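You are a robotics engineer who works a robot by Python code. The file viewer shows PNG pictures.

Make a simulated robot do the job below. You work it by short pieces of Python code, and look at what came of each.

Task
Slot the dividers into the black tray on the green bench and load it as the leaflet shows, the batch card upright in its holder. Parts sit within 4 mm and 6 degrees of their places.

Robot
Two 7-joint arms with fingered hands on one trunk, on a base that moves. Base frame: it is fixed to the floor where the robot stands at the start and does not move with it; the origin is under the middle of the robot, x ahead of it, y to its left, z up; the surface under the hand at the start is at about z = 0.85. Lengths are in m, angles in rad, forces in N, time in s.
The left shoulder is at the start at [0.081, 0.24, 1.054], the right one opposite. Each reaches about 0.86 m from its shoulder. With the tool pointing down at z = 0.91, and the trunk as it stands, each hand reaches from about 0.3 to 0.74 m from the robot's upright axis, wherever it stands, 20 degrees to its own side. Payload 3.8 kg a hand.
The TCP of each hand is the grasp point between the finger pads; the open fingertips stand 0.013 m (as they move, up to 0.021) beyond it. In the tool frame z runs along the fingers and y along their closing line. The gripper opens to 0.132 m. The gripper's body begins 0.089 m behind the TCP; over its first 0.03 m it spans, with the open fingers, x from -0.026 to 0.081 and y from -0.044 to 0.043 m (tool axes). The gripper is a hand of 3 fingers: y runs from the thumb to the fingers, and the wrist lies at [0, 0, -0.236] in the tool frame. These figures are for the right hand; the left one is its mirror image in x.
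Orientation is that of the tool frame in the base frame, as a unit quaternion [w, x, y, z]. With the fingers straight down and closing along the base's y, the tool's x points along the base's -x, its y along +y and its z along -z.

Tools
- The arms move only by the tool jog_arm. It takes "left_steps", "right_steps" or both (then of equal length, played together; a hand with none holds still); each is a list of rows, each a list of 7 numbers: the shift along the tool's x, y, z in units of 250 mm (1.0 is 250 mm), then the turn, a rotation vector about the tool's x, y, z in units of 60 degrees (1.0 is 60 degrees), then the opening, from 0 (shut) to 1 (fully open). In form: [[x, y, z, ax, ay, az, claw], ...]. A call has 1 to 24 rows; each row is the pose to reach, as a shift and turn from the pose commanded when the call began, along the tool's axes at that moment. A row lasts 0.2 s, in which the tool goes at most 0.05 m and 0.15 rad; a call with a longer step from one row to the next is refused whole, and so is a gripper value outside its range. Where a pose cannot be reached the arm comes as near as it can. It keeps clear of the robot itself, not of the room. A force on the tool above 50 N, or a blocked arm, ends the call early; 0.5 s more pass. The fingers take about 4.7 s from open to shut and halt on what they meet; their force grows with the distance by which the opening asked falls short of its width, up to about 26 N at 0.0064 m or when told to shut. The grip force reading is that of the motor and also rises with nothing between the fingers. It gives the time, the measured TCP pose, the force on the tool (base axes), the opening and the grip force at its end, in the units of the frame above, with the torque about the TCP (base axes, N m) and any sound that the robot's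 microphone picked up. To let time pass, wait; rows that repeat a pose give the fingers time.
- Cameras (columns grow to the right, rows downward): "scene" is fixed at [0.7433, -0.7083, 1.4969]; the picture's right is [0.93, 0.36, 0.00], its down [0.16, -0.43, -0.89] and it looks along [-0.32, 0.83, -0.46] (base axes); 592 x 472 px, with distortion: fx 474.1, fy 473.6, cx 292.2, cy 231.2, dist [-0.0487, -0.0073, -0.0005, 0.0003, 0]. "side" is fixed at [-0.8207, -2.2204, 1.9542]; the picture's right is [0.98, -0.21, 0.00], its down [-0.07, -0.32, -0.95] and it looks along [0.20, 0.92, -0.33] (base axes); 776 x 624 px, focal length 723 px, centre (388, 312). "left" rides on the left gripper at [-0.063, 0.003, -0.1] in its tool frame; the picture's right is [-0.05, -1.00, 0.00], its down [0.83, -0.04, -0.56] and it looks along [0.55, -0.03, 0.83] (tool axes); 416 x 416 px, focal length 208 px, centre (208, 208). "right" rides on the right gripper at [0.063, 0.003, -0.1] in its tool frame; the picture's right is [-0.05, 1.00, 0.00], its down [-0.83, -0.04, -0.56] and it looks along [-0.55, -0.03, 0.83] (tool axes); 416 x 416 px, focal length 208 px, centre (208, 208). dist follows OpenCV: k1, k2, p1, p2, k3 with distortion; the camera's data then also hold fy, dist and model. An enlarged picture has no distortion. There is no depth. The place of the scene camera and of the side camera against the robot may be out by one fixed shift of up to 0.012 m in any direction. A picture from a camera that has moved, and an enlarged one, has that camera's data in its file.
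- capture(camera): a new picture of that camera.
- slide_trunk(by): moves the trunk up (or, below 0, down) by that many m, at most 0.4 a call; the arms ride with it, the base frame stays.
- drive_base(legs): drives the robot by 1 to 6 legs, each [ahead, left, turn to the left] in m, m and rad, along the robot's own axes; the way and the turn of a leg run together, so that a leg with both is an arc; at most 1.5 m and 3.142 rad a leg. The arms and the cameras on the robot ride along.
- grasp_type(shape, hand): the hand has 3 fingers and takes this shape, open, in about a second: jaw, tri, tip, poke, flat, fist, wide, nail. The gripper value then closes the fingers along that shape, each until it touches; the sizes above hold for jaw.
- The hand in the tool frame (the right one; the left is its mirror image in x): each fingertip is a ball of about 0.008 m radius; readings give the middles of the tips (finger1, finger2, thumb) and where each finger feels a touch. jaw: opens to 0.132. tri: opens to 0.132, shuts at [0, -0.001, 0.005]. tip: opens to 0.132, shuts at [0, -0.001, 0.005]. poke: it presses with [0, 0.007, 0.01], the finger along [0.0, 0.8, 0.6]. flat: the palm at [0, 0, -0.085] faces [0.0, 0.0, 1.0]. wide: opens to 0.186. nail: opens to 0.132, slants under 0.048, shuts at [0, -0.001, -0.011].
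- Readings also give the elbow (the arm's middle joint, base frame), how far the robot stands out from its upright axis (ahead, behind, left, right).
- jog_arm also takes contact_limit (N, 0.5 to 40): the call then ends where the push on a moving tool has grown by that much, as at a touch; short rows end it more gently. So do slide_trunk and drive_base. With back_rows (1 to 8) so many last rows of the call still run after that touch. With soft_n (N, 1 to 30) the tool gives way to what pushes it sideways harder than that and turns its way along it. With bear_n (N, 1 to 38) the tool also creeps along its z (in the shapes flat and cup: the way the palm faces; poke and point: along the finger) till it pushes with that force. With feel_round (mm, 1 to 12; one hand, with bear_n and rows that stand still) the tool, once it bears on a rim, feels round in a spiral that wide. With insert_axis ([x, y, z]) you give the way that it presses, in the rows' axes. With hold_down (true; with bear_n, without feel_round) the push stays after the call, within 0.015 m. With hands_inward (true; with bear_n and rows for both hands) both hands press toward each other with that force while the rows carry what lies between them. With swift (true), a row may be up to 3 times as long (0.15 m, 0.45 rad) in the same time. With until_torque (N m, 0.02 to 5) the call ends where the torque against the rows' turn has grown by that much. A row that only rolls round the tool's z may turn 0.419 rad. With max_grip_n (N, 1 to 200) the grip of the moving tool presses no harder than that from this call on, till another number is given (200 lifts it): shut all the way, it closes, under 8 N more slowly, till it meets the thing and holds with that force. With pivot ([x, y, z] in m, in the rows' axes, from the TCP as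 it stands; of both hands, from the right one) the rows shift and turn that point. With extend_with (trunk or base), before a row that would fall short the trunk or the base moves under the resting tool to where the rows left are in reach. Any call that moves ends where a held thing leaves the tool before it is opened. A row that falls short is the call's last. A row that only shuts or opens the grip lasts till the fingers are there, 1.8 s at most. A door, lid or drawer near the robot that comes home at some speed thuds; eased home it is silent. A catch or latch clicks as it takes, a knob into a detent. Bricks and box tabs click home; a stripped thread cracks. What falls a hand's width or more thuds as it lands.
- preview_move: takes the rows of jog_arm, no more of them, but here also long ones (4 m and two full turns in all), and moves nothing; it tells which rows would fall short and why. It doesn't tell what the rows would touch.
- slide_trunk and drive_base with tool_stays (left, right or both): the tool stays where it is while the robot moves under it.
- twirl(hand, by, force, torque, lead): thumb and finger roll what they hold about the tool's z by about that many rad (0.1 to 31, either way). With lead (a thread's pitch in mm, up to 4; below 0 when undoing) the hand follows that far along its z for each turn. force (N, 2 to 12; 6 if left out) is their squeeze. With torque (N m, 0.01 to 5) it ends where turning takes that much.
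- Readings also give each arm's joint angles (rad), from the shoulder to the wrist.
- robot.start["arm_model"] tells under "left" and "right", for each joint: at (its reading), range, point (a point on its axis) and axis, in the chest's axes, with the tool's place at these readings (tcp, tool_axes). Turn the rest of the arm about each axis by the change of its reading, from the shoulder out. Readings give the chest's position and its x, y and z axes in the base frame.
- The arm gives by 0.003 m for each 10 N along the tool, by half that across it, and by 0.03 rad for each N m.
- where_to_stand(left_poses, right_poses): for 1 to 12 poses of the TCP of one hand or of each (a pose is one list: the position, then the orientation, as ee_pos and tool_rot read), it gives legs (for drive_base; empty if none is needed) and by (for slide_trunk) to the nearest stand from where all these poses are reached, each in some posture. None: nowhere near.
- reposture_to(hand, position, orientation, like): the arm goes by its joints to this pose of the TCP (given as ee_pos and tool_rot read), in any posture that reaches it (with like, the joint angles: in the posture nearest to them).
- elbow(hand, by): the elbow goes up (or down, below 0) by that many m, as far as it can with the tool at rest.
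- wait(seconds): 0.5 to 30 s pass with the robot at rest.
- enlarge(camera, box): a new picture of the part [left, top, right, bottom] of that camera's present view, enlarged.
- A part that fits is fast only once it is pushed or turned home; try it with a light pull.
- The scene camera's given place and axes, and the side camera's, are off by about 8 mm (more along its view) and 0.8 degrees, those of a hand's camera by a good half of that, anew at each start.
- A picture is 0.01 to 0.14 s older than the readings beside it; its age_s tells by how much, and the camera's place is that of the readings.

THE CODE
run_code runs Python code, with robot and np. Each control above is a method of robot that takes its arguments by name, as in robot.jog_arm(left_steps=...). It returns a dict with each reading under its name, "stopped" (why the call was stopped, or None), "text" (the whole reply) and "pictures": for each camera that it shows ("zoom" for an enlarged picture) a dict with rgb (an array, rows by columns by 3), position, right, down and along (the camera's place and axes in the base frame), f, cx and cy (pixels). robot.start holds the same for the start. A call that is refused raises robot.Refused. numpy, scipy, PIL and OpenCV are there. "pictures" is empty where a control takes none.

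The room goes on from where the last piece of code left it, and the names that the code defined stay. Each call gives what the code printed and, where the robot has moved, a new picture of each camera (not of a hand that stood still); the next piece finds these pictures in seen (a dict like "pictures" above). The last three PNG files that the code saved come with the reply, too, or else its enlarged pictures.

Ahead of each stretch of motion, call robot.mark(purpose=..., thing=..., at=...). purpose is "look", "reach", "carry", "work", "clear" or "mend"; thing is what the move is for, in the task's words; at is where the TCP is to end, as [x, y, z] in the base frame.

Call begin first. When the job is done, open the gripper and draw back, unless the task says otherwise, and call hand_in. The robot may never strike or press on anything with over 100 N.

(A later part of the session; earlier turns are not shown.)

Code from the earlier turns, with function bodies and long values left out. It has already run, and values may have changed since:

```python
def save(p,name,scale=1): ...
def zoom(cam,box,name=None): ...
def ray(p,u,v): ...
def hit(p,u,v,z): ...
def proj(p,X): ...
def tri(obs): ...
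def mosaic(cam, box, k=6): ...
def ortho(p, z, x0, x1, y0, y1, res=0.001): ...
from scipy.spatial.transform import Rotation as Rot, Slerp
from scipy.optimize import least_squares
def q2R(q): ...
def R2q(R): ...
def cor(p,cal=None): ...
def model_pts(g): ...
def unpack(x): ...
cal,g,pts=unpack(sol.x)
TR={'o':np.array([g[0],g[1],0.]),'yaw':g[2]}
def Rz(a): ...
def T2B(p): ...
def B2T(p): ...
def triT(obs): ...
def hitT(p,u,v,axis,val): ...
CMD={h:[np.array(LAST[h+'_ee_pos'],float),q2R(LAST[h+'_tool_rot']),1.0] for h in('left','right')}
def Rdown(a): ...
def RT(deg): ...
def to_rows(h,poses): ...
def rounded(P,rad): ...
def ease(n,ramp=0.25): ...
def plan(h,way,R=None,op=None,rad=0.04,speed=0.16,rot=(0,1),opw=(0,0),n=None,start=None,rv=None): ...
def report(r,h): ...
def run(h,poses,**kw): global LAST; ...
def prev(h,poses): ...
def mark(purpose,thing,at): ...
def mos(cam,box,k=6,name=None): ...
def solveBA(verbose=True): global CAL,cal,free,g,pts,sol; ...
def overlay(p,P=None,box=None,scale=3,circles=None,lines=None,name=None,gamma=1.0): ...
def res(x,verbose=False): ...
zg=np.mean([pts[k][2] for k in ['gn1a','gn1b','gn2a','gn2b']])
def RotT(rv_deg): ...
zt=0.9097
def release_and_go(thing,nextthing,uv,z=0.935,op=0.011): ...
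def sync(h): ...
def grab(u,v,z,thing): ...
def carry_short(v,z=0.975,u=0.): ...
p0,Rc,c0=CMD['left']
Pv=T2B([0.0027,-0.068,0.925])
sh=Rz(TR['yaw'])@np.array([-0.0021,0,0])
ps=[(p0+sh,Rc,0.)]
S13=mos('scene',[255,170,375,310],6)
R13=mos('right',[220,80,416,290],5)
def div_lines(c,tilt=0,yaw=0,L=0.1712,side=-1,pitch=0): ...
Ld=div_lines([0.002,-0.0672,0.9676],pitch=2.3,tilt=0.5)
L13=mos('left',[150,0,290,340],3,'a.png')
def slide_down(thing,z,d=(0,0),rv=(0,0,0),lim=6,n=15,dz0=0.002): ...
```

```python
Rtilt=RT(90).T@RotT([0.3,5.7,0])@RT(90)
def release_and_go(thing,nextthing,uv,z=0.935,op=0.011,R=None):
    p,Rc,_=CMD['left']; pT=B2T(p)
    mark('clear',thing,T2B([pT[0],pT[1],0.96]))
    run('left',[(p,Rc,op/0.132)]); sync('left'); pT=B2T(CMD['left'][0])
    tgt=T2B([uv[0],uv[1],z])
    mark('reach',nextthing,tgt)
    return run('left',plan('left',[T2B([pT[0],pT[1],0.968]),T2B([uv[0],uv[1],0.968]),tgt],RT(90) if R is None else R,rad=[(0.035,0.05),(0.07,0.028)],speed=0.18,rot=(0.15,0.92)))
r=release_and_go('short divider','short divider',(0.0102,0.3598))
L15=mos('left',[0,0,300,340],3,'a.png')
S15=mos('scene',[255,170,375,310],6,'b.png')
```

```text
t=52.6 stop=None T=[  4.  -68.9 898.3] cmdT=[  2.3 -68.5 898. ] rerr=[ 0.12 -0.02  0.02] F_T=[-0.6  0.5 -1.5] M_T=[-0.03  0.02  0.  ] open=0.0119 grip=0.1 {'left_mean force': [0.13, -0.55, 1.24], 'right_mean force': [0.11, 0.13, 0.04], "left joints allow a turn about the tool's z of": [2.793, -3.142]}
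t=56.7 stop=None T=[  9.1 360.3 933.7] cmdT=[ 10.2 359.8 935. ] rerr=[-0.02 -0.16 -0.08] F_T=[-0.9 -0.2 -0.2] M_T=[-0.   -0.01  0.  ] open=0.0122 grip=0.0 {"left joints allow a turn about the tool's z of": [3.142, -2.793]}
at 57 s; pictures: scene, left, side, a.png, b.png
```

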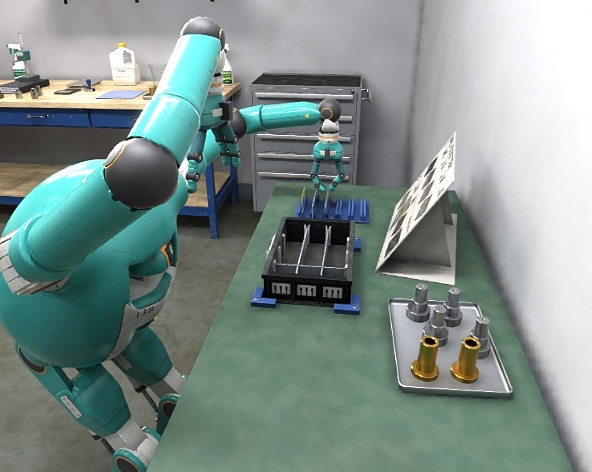

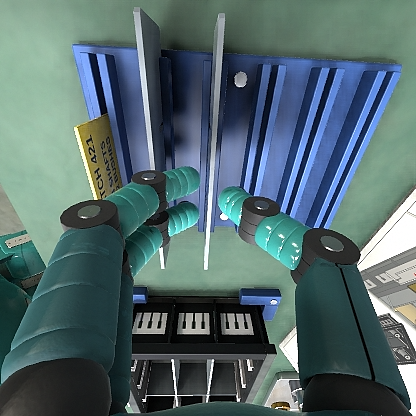

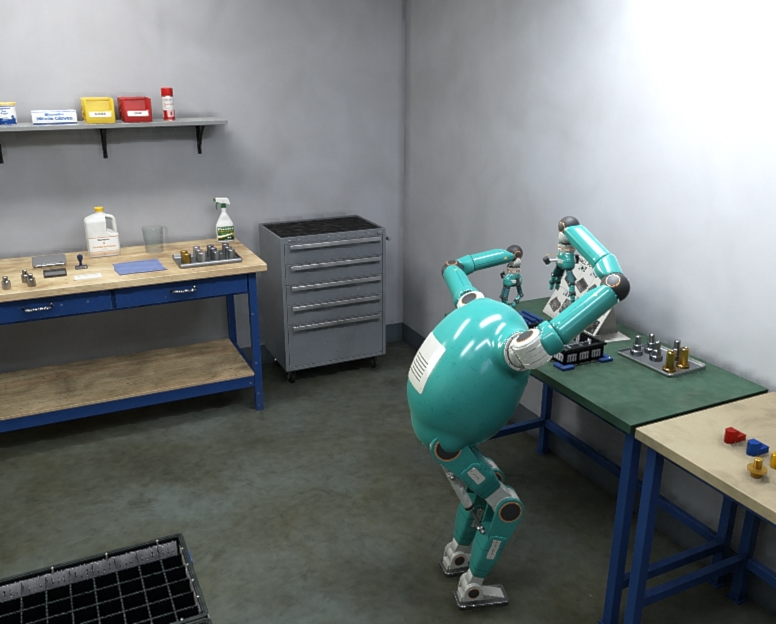

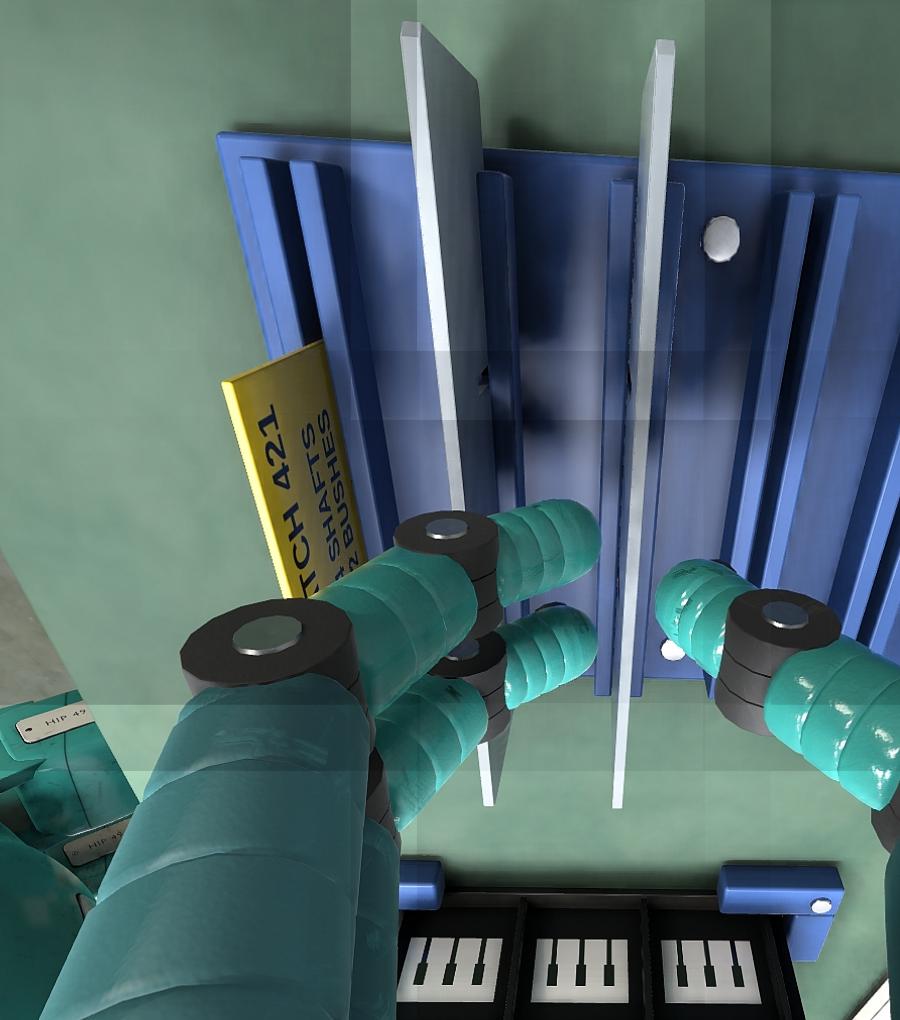

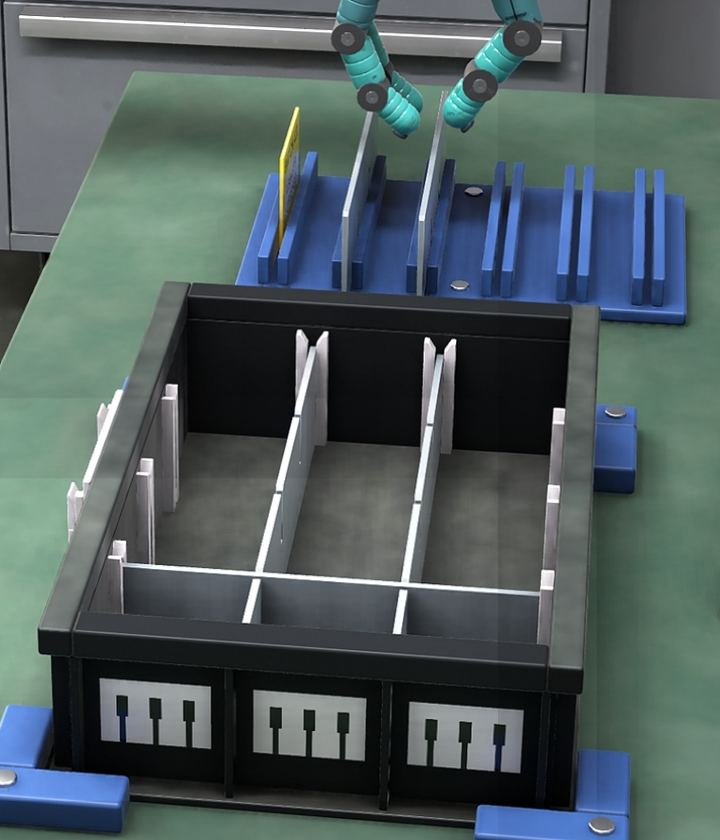

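```python
sync('left')
H=np.array([hitT(L15,u,v,2,zt) for u,v in [(665,55),(617.5,807),(410,36),(489,805)]]);print(H)
c=H[:2].mean(0)/1000; c3=H[2:].mean(0)/1000
r=grab(c[0]-0.0002,c[1],0.905,'short divider')
def carry_short(v,z=0.977,u=0.004):
    pT=B2T(CMD['left'][0])
    tgt=T2B([u,v,z])
    ps=plan('left',[T2B([pT[0],pT[1],1.005]),T2B([u,v,1.005]),tgt],RotT([0,2.3,0])@RT(0)@Rtilt,rad=[(0.03,0.04),(0.06,0.025)],speed=0.16,rot=(0.2,0.94))
    r=prev('left',ps); assert 'every row' in r['text']
    mark('carry','short divider',tgt)
    return run('left',ps)
r=carry_short(-0.0007)
L16=mos('left',[100,0,340,340],3,'a.png')
S16=mos('scene',[255,170,375,310],6)
R16=mos('right',[220,80,416,290],5)
Ld=div_lines([0.002,-0.0002,0.9835],pitch=2.3)
overlay(S16,box=[100,290,600,600],scale=2.5,lines=[Ld],name='b.png')
overlay(R16,box=[480,280,740,500],scale=3,lines=[Ld],name='c.png');
```

```text
[[  9.8 443.  909.7]
 [  9.8 277.2 909.7]
 [-27.6 443.2 909.7]
 [-27.7 277.1 909.7]]
t=59.2 stop=None T=[ 10.3 360.5 905.7] cmdT=[  9.6 360.1 905. ] rerr=[-0.02 -0.16 -0.08] F_T=[-0.3 -1.  -1.4] M_T=[-0.01  0.05 -0.02] open=0.0001 grip=26.4 {'left_touch': [[-0.0116, 0.0024, 0.0052], [0.0112, 0.0011, 0.0048], [-0.0004, -0.0007, 0.0032]], "left joints allow a turn about the tool's z of": [3.142, -2.793]}
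18 every row is in reach
left fingertips at the last pose, as now bent (base frame): [[0.441, 0.267, 0.974], [0.418, 0.262, 0.974], [0.432, 0.251, 0.974]]
t=63.2 stop=None T=[  3.7   0.7 977.8] cmdT=[  4.   -0.7 977. ] rerr=[ 0.17 -0.13  0.1 ] F_T=[ 0.2 -0.  -0.4] M_T=[ 0.04 -0.02  0.02] open=0.0 grip=25.7 {'left_touch': [[-0.012, 0.0022, 0.0037], [0.011, 0.0012, 0.0039], [-0.0006, -0.0017, 0.0037]], "left joints allow a turn about the tool's z of": [2.618, -3.491]}
at 63 s; pictures: scene, left, side, a.png, b.png, c.png
```

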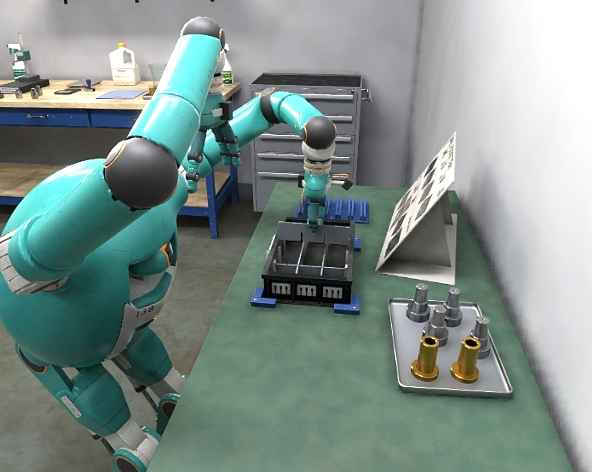

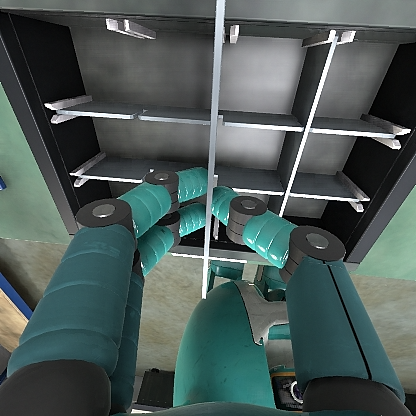

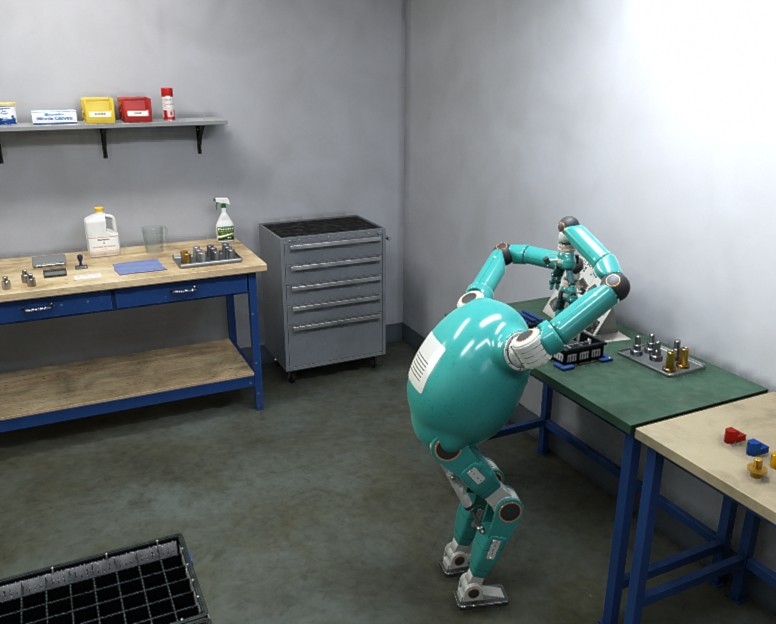

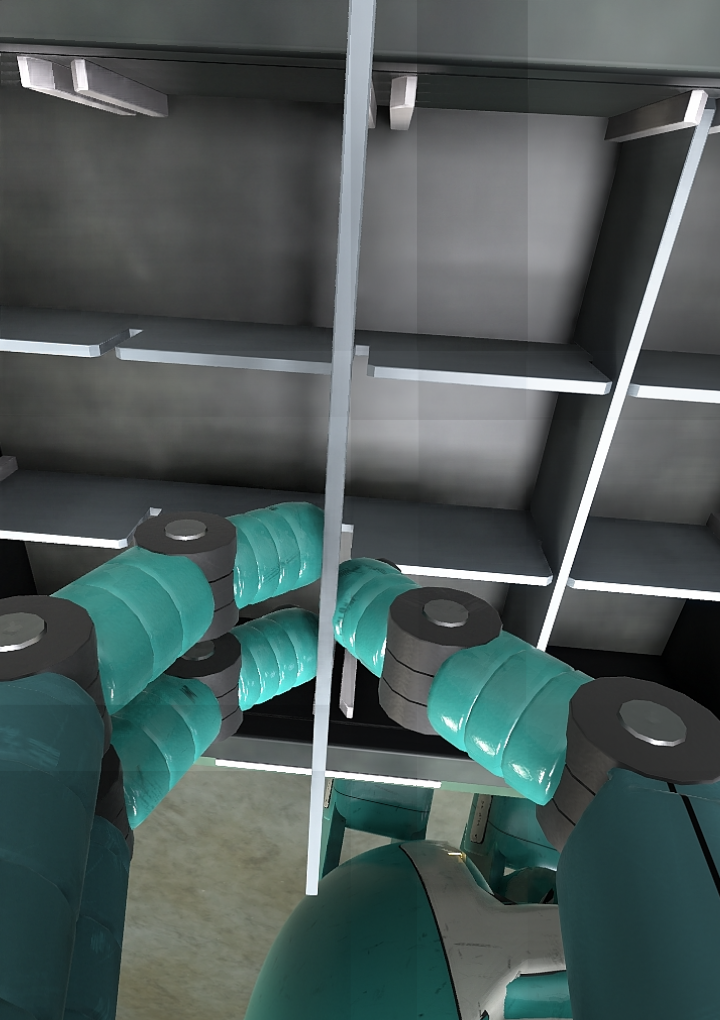

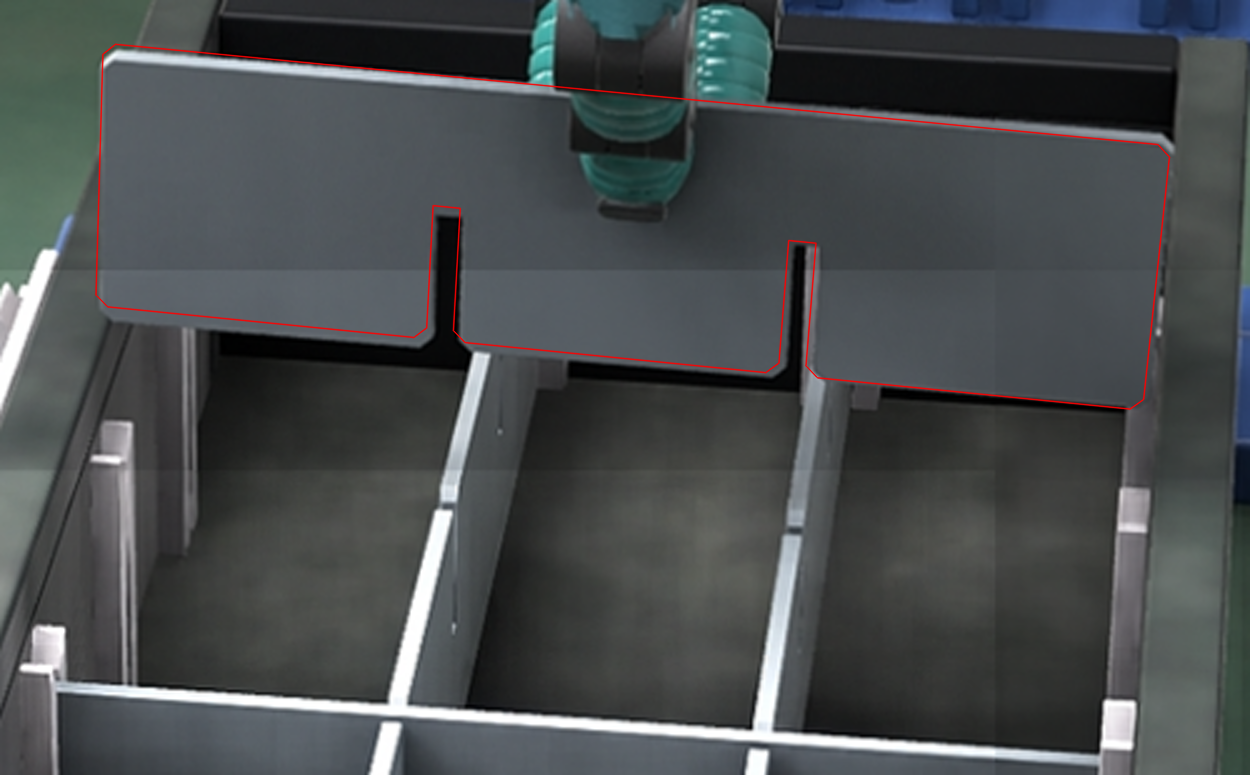

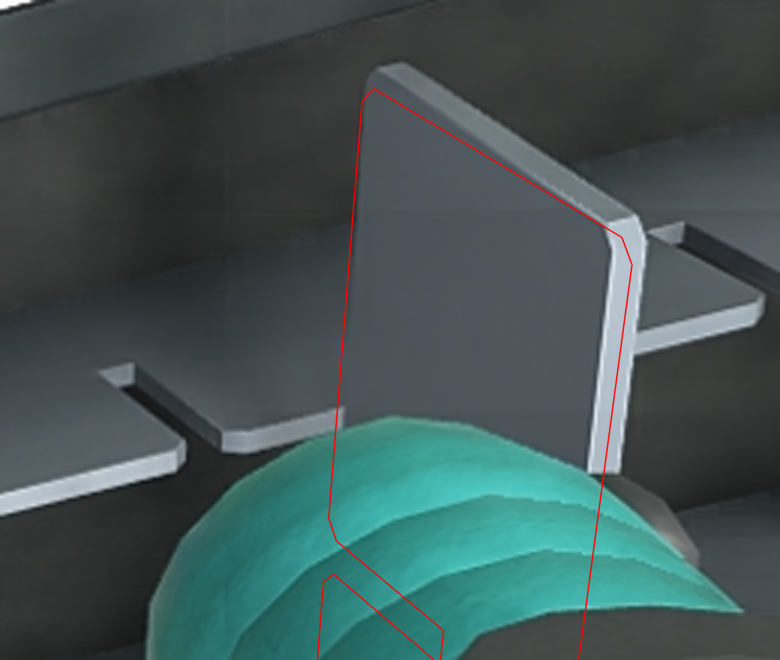

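```python
h=0.0856;ch=0.002;Hh=0.048
def fitdiv(obs,x0):
    def f(x):
        Rm=Rot.from_rotvec(np.radians(x[3:])).as_matrix(); r=[]
        for p,loc,u,v,w in obs:
            e=proj(cor(p),T2B(Rm@np.array(loc)+x[:3]/1000))[0]-[u,v]
            r+=list(e*np.array(w))
        return np.r_[r,x[5]/0.3,x[3]/2]
    s=least_squares(f,x0); print(s.x.round(2),s.fun.round(1)); return s.x
f_=-0.0015
x=fitdiv([(S16,(-h+ch,f_,0),146.8,315.6,1),(S16,(h-ch,f_,0),564,347.2,1),(S16,(-0.0288,f_,-0.0235),279.2,376.4,1),(S16,(0.0288,f_,-0.0235),421.2,388,1),
 (S16,(-0.033,f_,-Hh),268.4,429.2,1),(S16,(0.0246,f_,-Hh),408.8,441.2,1),
 (R16,(-h,f_,-ch),682.3,353.7,(1,.2)),(R16,(-h+ch,f_,0),684.3,363.3,(1,.2)),(R16,(-h,f_,-Hh+ch),606,302.7,(1,.2))],np.array([2,0,983,0,1.4,0.]))
print('L top',hitT(L16,363,2,2,0.9805),hitT(L16,311.5,894,2,0.9845))
print('L guides',hitT(L16,412,92,2,zg),hitT(L16,350,712,2,zg),'slot edge',hitT(L16,375,372,2,0.904))
print('L13 top',hitT(L13,222,2,2,0.9645),hitT(L13,158.5,891,2,0.971),'guides',hitT(L13,274,50,2,zg),hitT(L13,201,730,2,zg),hitT(L13,227,376,2,0.904))
print('slots R',hitT(R16,519,403,0,-0.0295))
print('long',hitT(S16,277,494.5,2,0.904),hitT(S16,417,504.5,2,0.904),hitT(S13,256.5,580,2,0.904),hitT(S13,404,591,2,0.904))
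```

```text
[  2.06   0.94 980.99   1.92   1.12   0.02] [-0.5  0.  -1.   0.7  0.8  0.8  0.8  0.4 -0.1 -0.7  0.  -1.3 -0.3 -0.2  0.9 -0.3 -0.7  0.6  0.1  1. ]
L top [ 87.5   1.9 980.5] [-77.4   1.3 984.5]
L guides [ 87.1  -5.3 911.6] [-81.1  -4.8 911.6] slot edge [ 31.9  -2.9 904. ]
L13 top [ 86.4 -66.1 964.5] [-79.3 -64.7 971. ] guides [ 87.6 -73.5 911.6] [-81.5 -72.8 911.6] [ 31.5 -70.7 904. ]
slots R [-29.5  -0.1 881.2]
long [-27.8  -1.  904. ] [ 30.1  -1.5 904. ] [-27.7 -69.1 904. ] [ 30.2 -69.5 904. ]
at 63 s; pictures: none, as the robot has not moved
```

```python
def insert_short(x,dv,dtilt,uc=1.3,z=0.898):
    p0,Rc,_=CMD['left']; pT=B2T(p0)
    ut=x[0]-5*np.sin(np.radians(x[4]))      # centre at the TCP's height
    dz=(927.0-(x[2]-48+3.4))/1000
    du=(uc+0.6-ut)/1000
    def P(du_,dz_,pitch): return (T2B(pT+[du_,dv,dz_]),RotT([0,pitch-x[4],0])@RotT([dtilt,0,0])@Rc,0.)
    A=P(du,dz,2.3)
    ps=plan('left',[A[0]],A[1],n=3)+[P(du,dz-0.0006,0.9),P(du-0.0006,dz-0.0025,0)]
    end=P(du-0.0006,z-pT[2],0)
    ps+=plan('left',[end[0]],end[1],n=14,start=ps[-1])
    mark('carry','short divider',end[0])
    return run('left',ps,contact_limit=6)
r=insert_short(x,-0.0005,-1.6)
S17=mos('scene',[255,170,375,310],6,'b.png')
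R17=mos('right',[220,80,416,260],5,'c.png')
```

```text
t=67.4 stop=None T=[  3.9  -0.2 900.6] cmdT=[  3.3  -1.2 898. ] rerr=[ 0.04  0.04 -0.14] F_T=[-0.4 -0.7  4.6] M_T=[ 0.01 -0.04 -0.01] open=0.0 grip=26.4 {'left_touch': [[-0.0118, 0.0014, 0.0047], [0.011, 0.0012, 0.0041], [0.0001, -0.0023, 0.0041]], "left joints allow a turn about the tool's z of": [2.618, -3.316]}
at 67 s; pictures: scene, left, side, b.png, c.png
```

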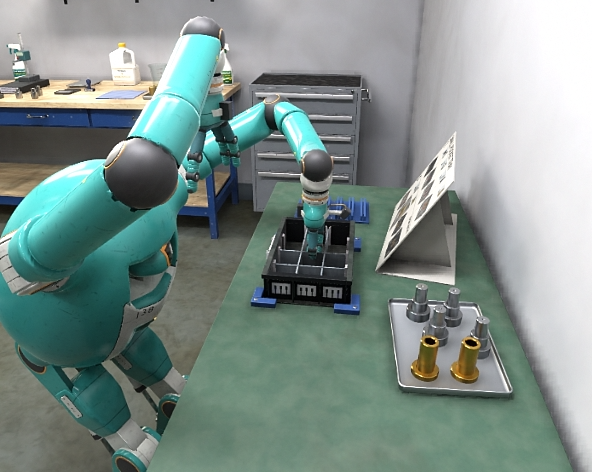

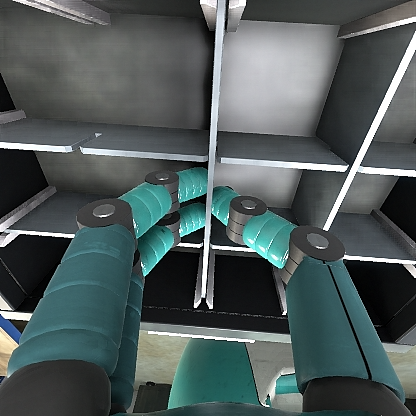

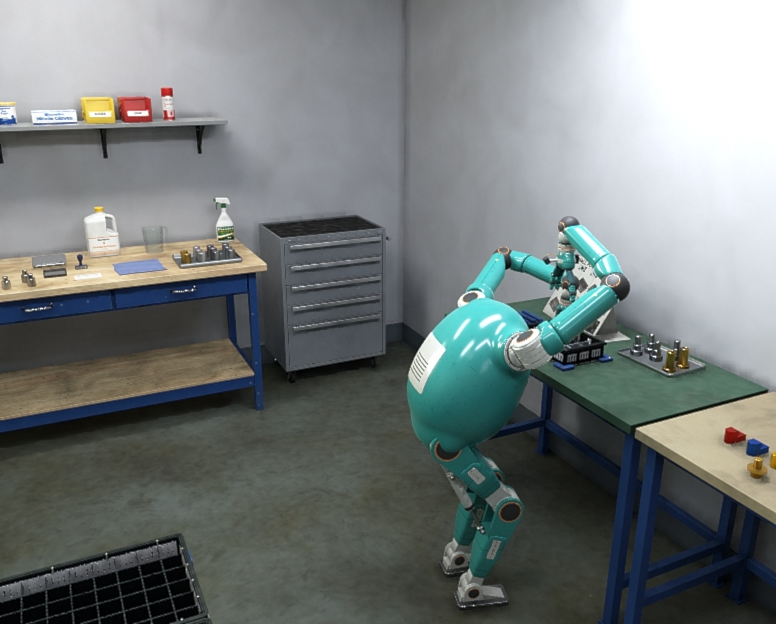

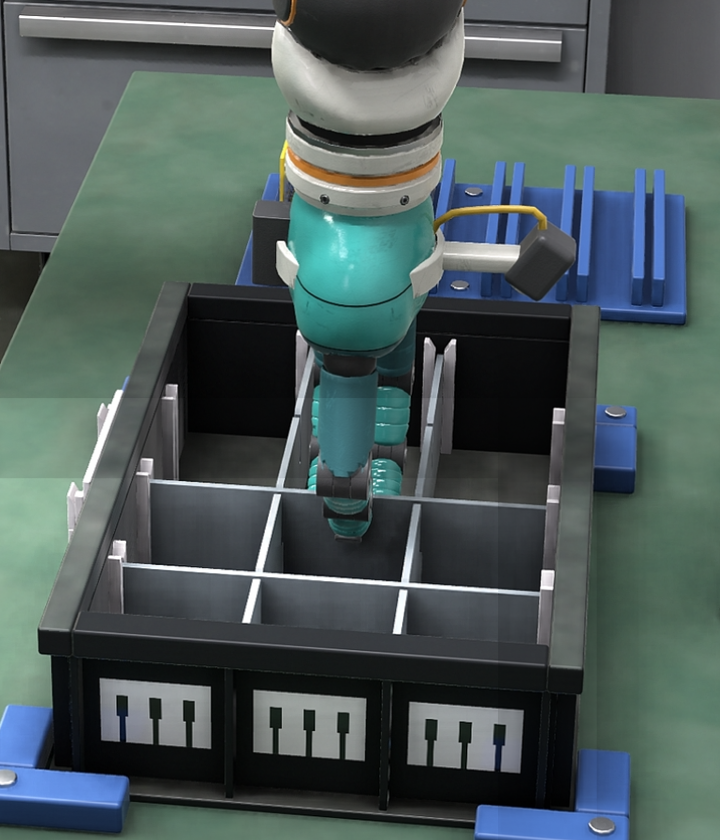

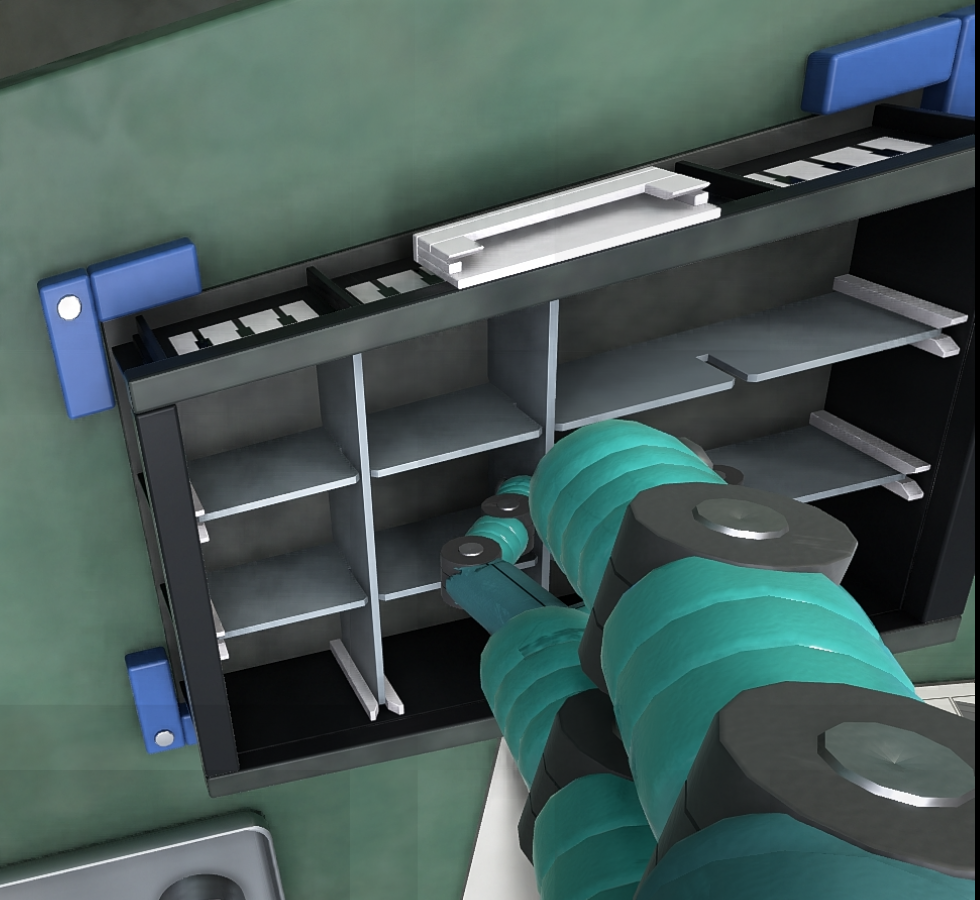

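```python
Rtilt=RT(90).T@RotT([0.3,4.8,0])@RT(90)
r=release_and_go('short divider','short divider',(c3[0],c3[1]))
L18=mos('left',[0,0,300,340],3,'a.png')
```

```text
t=68.8 stop=None T=[  3.7   1.6 897.8] cmdT=[  3.3  -1.2 898. ] rerr=[ 0.05  0.16 -0.13] F_T=[-0.2  0.4 -0.6] M_T=[-0.02  0.    0.  ] open=0.0107 grip=0.1 {'left_mean force': [0.08, -0.16, 1.34], 'right_mean force': [0.23, 0.0, -0.09], "left joints allow a turn about the tool's z of": [2.618, -3.316]}
t=72.9 stop=None T=[-29.5 358.5 934.9] cmdT=[-27.7 360.2 935. ] rerr=[-0.25 -0.05 -0.01] F_T=[-0.2  0.5 -1. ] M_T=[-0.01 -0.01  0.  ] open=0.0111 grip=0.0 {"left joints allow a turn about the tool's z of": [3.142, -2.793]}
at 73 s; pictures: scene, left, side, a.png
```

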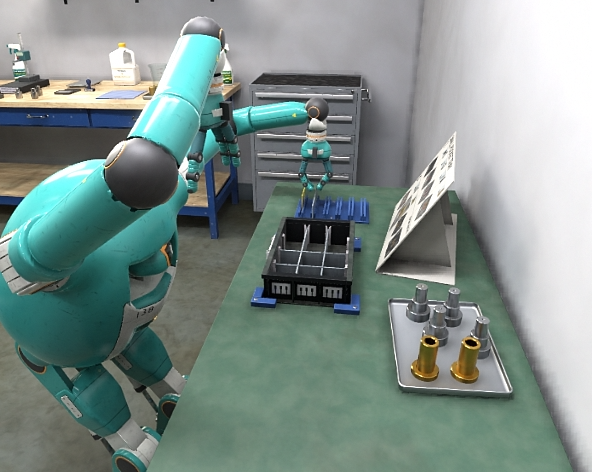

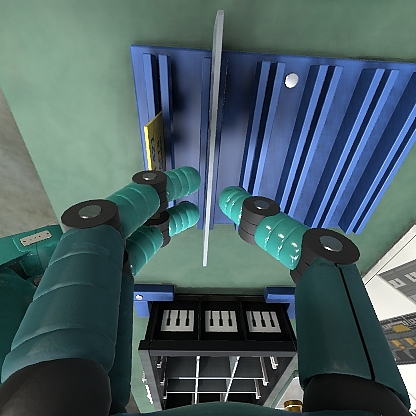

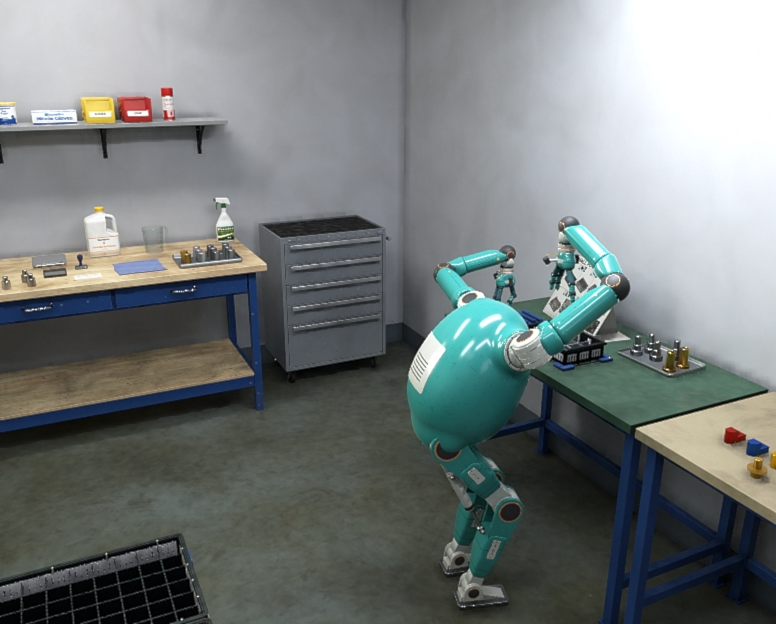

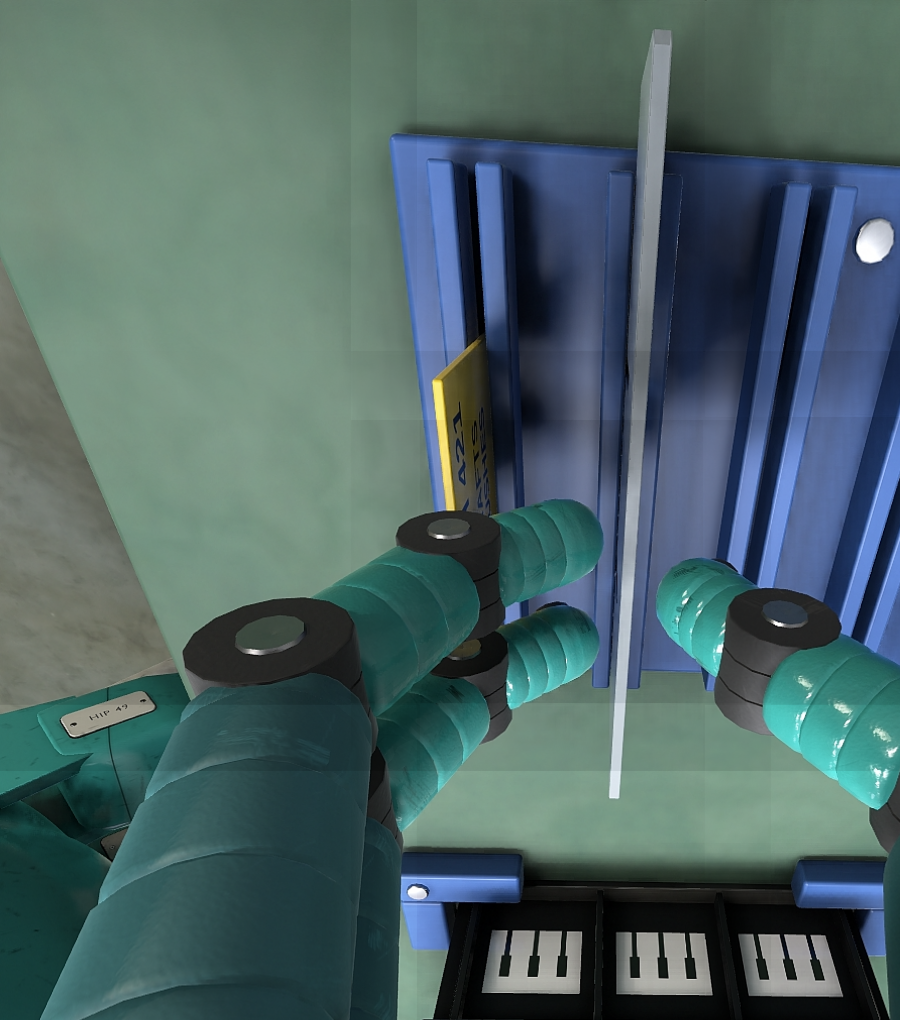

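```python
sync('left')
H=np.array([hitT(L18,u,v,2,zt) for u,v in [(661.5,44),(614.5,797)]]);print(H, hitT(L18,438,379,2,0.916))
c=H.mean(0)/1000
tgt=T2B([c[0]+0.0009,c[1],0.9053]); Rg=RT(90)@Rtilt
mark('reach','short divider',tgt)
r=run('left',plan('left',[T2B([c[0]+0.0009,c[1],0.924]),tgt],Rg,op=0.0075,speed=0.04,rot=(0,0.5),rad=0.006)+[(tgt,Rg,0.)])
assert r['left_finger_force']>10 and not r['stopped']
r=carry_short(0.0662)
L19=mos('left',[100,0,340,340],3,'a.png')
S19=mos('scene',[255,170,375,310],6)
R19=mos('right',[220,80,416,290],5)
Ld=div_lines([0.002,0.067,0.982],pitch=2.)
overlay(S19,box=[110,220,610,540],scale=2.5,lines=[Ld],name='b.png')
overlay(R19,box=[670,240,960,480],scale=3,lines=[Ld],name='c.png');
```

```text
[[-29.  443.  909.7]
 [-28.9 277.1 909.7]] [-66.  394.7 916. ]
t=75.1 stop=None T=[-26.7 360.5 906.8] cmdT=[-28.1 360.  905.3] rerr=[-0.34 -0.15  0.02] F_T=[-0.3  0.1 -0.4] M_T=[-0.02  0.01 -0.04] open=0.0001 grip=26.1 {'left_touch': [[-0.0121, 0.0021, 0.0046], [0.0105, 0.0025, 0.004], [0.0004, -0.0012, 0.0039]], "left joints allow a turn about the tool's z of": [3.142, -2.793]}
18 every row is in reach
left fingertips at the last pose, as now bent (base frame): [[0.428, 0.332, 0.975], [0.404, 0.327, 0.975], [0.419, 0.315, 0.975]]
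t=79.2 stop=None T=[  4.4  66.4 979.7] cmdT=[  4.   66.2 977. ] rerr=[0.05 0.1  0.09] F_T=[ 0.7 -0.2  0.3] M_T=[ 0.03 -0.01  0.01] open=0.0 grip=25.3 {'left_touch': [[-0.0123, 0.002, 0.0039], [0.011, 0.002, 0.0038], [0.0002, -0.0006, 0.0044]], "left joints allow a turn about the tool's z of": [2.443, -3.491]}
at 79 s; pictures: scene, left, side, a.png, b.png, c.png
```

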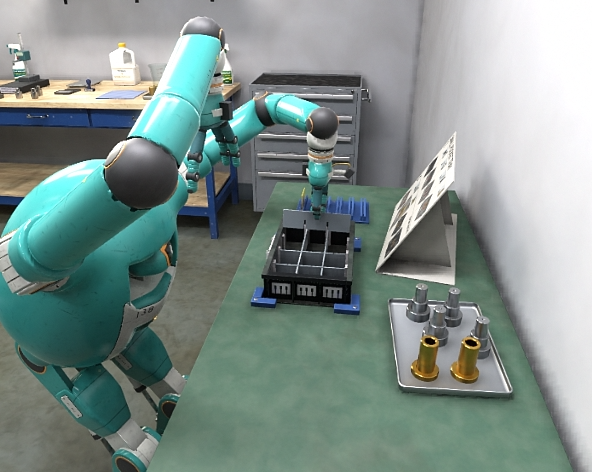

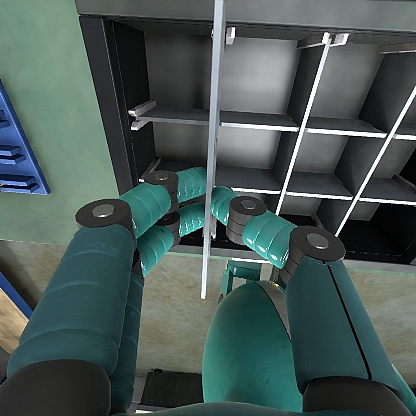

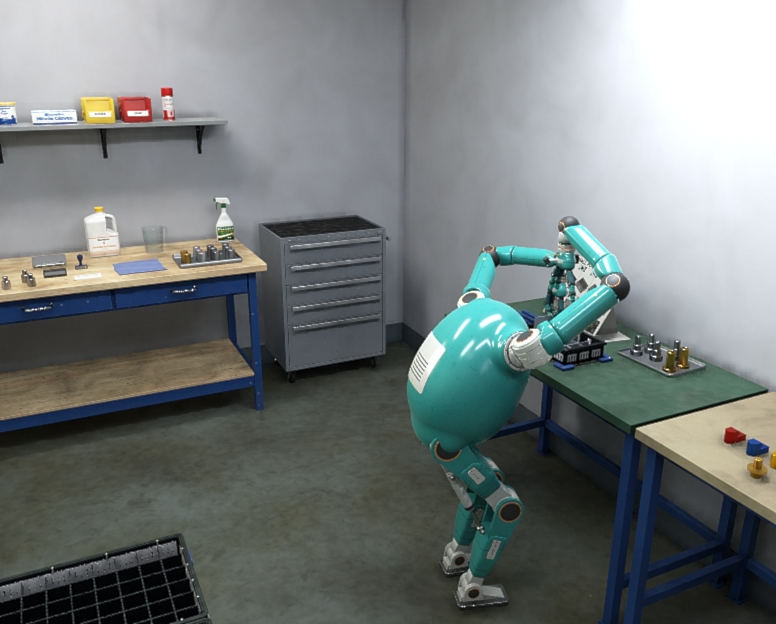

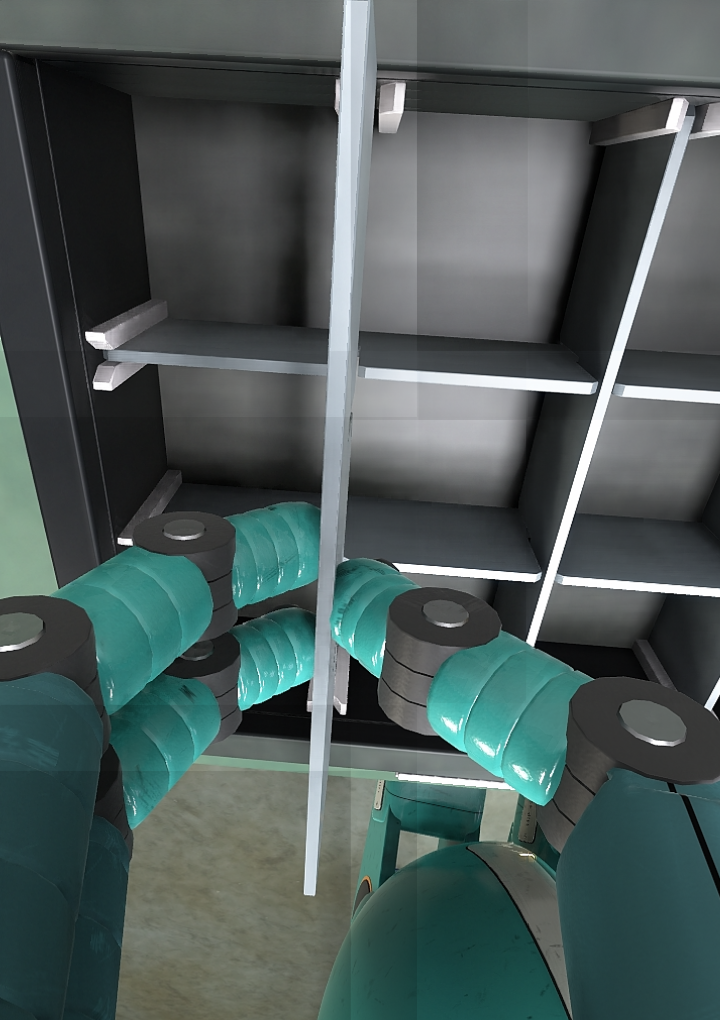

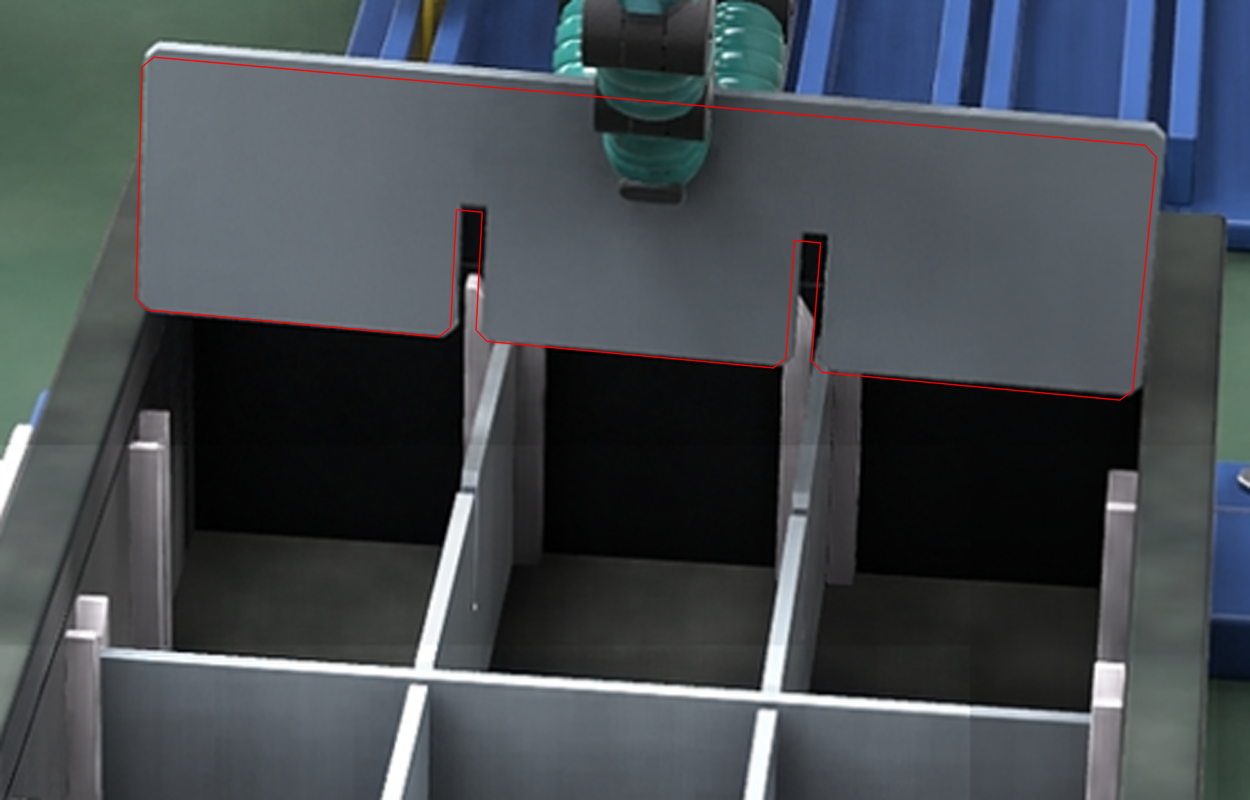

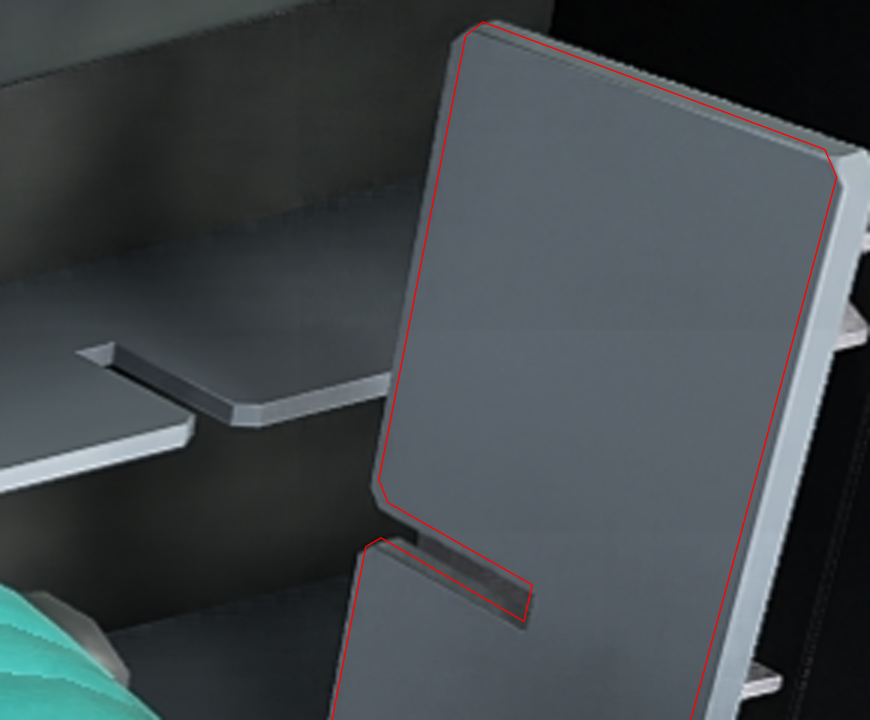

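```python
s_=lambda a,b:(110+a/2.5,220+b/2.5); r_=lambda a,b:(670+a/3,240+b/3)
x=fitdiv([(S19,(-h+ch,f_,0),*s_(156,55),1),(S19,(h-ch,f_,0),*s_(1153,132),1),(S19,(-0.0288,f_,-0.0235),*s_(474,207),1),(S19,(0.0288,f_,-0.0235),*s_(815,234),1),
 (S19,(-0.033,f_,-Hh),*s_(447,335),1),(S19,(0.0246,f_,-Hh),*s_(781,363),1),
 (R19,(-h,f_,-ch),*r_(832,158),(1,.2)),(R19,(-h+ch,f_,0),*r_(843,187),(1,.2)),(R19,(-h,f_,-Hh+ch),*r_(470,29),(1,.2)),(R19,(-0.033,f_,-Hh),*r_(371,486),(1,.2)),(R19,(-0.031,f_,-0.0235),*r_(534,592),(1,.2))],np.array([2,67,983,0,1.4,0.]))
print('L top',hitT(L19,356,2,2,0.9805),hitT(L19,309.5,894,2,0.9845))
print('L guides',hitT(L19,401,98,2,zg),hitT(L19,339,94,2,zg),hitT(L19,344,709,2,zg),hitT(L19,310,707,2,zg),'slot edge',hitT(L19,366,372,2,0.904))
print('slots R',hitT(R19,*r_(95,348),0,-0.0295))
print('long',hitT(S19,*s_(465,494),2,0.904),hitT(S19,*s_(798,516),2,0.904))
```

```text
[  2.94  67.96 982.84  -2.05   1.29   0.01] [ 1.2 -0.1 -1.  -0.2  0.5 -0.  -0.4 -0.  -0.6  0.2  0.  -0.  -0.5 -0.2  0.2 -0.3  0.3  0.5  0.1  0.5 -0.1  0.2  0.  -1. ]
L top [ 88.9  70.1 980.5] [-81.6  68.9 984.5]
L guides [ 87.   62.7 911.6] [ 87.1  75.4 911.6] [-82.1  63.  911.6] [-82.6  75.2 911.6] slot edge [ 31.8  65.1 904. ]
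slots R [-29.5  67.1 881. ]
long [-27.7  66.9 904. ] [ 30.2  66.6 904. ]
at 79 s; pictures: none, as the robot has not moved
```

```python
r=insert_short(x,-0.0005,2.0,uc=1.35,z=0.8965)
S20=mos('scene',[255,170,375,310],6,'b.png')
R20=mos('right',[220,80,416,260],5,'c.png')
```

```text
t=84.0 stop=stopped in row 19 (left hand): the force on the tool changed by as much as was asked; the commanded pose now lies on the row's line, as far along as the tool got T=[  3.2  64.4 900.6] cmdT=[  2.5  65.7 896.5] rerr=[-0.47  0.18 -0.  ] F_T=[-0.6  0.4  1.1] M_T=[-0.02 -0.04 -0.02] open=0.0 grip=25.6 {'left_touch': [[-0.0119, 0.0015, 0.0041], [0.0115, 0.0019, 0.0039], [-0.0003, -0.0018, 0.0043]], "left joints allow a turn about the tool's z of": [2.443, -3.491], 'stopped in row 19 (left hand)': "the force on the tool changed by as much as was asked; the commanded pose now lies on the row's line, as far along as the tool got"}
time_s: 84.0
left_ee_pos: [0.4156, 0.3201, 0.9006]
left_tool_rot: [-0.014, -0.113, 0.992, 0.054]
left_contact_force: [-0.7, 0.2, 1.1]
left_moment: [-0.01, -0.04, -0.02]
left_opening: 0.0
left_finger_force: 25.6
left_shape: jaw
left_fingertips: [[-0.0122, 0.0072, 0.0046], [0.0126, 0.0066, 0.0049], [-0.0003, -0.0078, 0.0029]]
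left_touch: [[-0.0119, 0.0015, 0.0041], [0.0115, 0.0019, 0.0039], [-0.0003, -0.0018, 0.0043]]
left_joint angles: [-0.731, 2.18, 1.307, 2.004, -1.297, 1.513, -0.482]
left_elbow: [0.2082, 0.5029, 1.1724]
right_ee_pos: [0.3035, 0.025, 1.1781]
right_tool_rot: [0.0, 0.001, 1.0, 0.0]
right_contact_force: [-0.1, 0.7, -0.1]
right_moment: [-0.01, 0.0, 0.0]
right_opening: 0.1319
right_finger_force: 0.1
right_shape: jaw
right_fingertips: [[0.0117, 0.0742, 0.0055], [-0.012, 0.0743, 0.0052], [0.0003, -0.075, 0.0037]]
right_joint angles: [2.601, 0.648, -0.908, 1.614, 2.243, -2.009, 0.269]
right_elbow: [0.3494, -0.231, 1.2701]
left joints allow a turn about the tool's z of: [2.443, -3.491]
trunk travel left (down, up): [-0.364, 0.117]
robot x, y, heading: [0.0015, -0.0005, 0.002]
stands out: [0.507, 0.28, 0.578, 0.305]
chest position: [0.0433, -0.0001, 1.063]
chest axes: [[0.8846, 0.0, -0.4664], [0.0, 1.0, 0.0], [0.4664, 0.0, 0.8846]]
stopped in row 19 (left hand): the force on the tool changed by as much as was asked; the commanded pose now lies on the row's line, as far along as the tool got
at 84 s; pictures: scene, left, side, b.png, c.png
```

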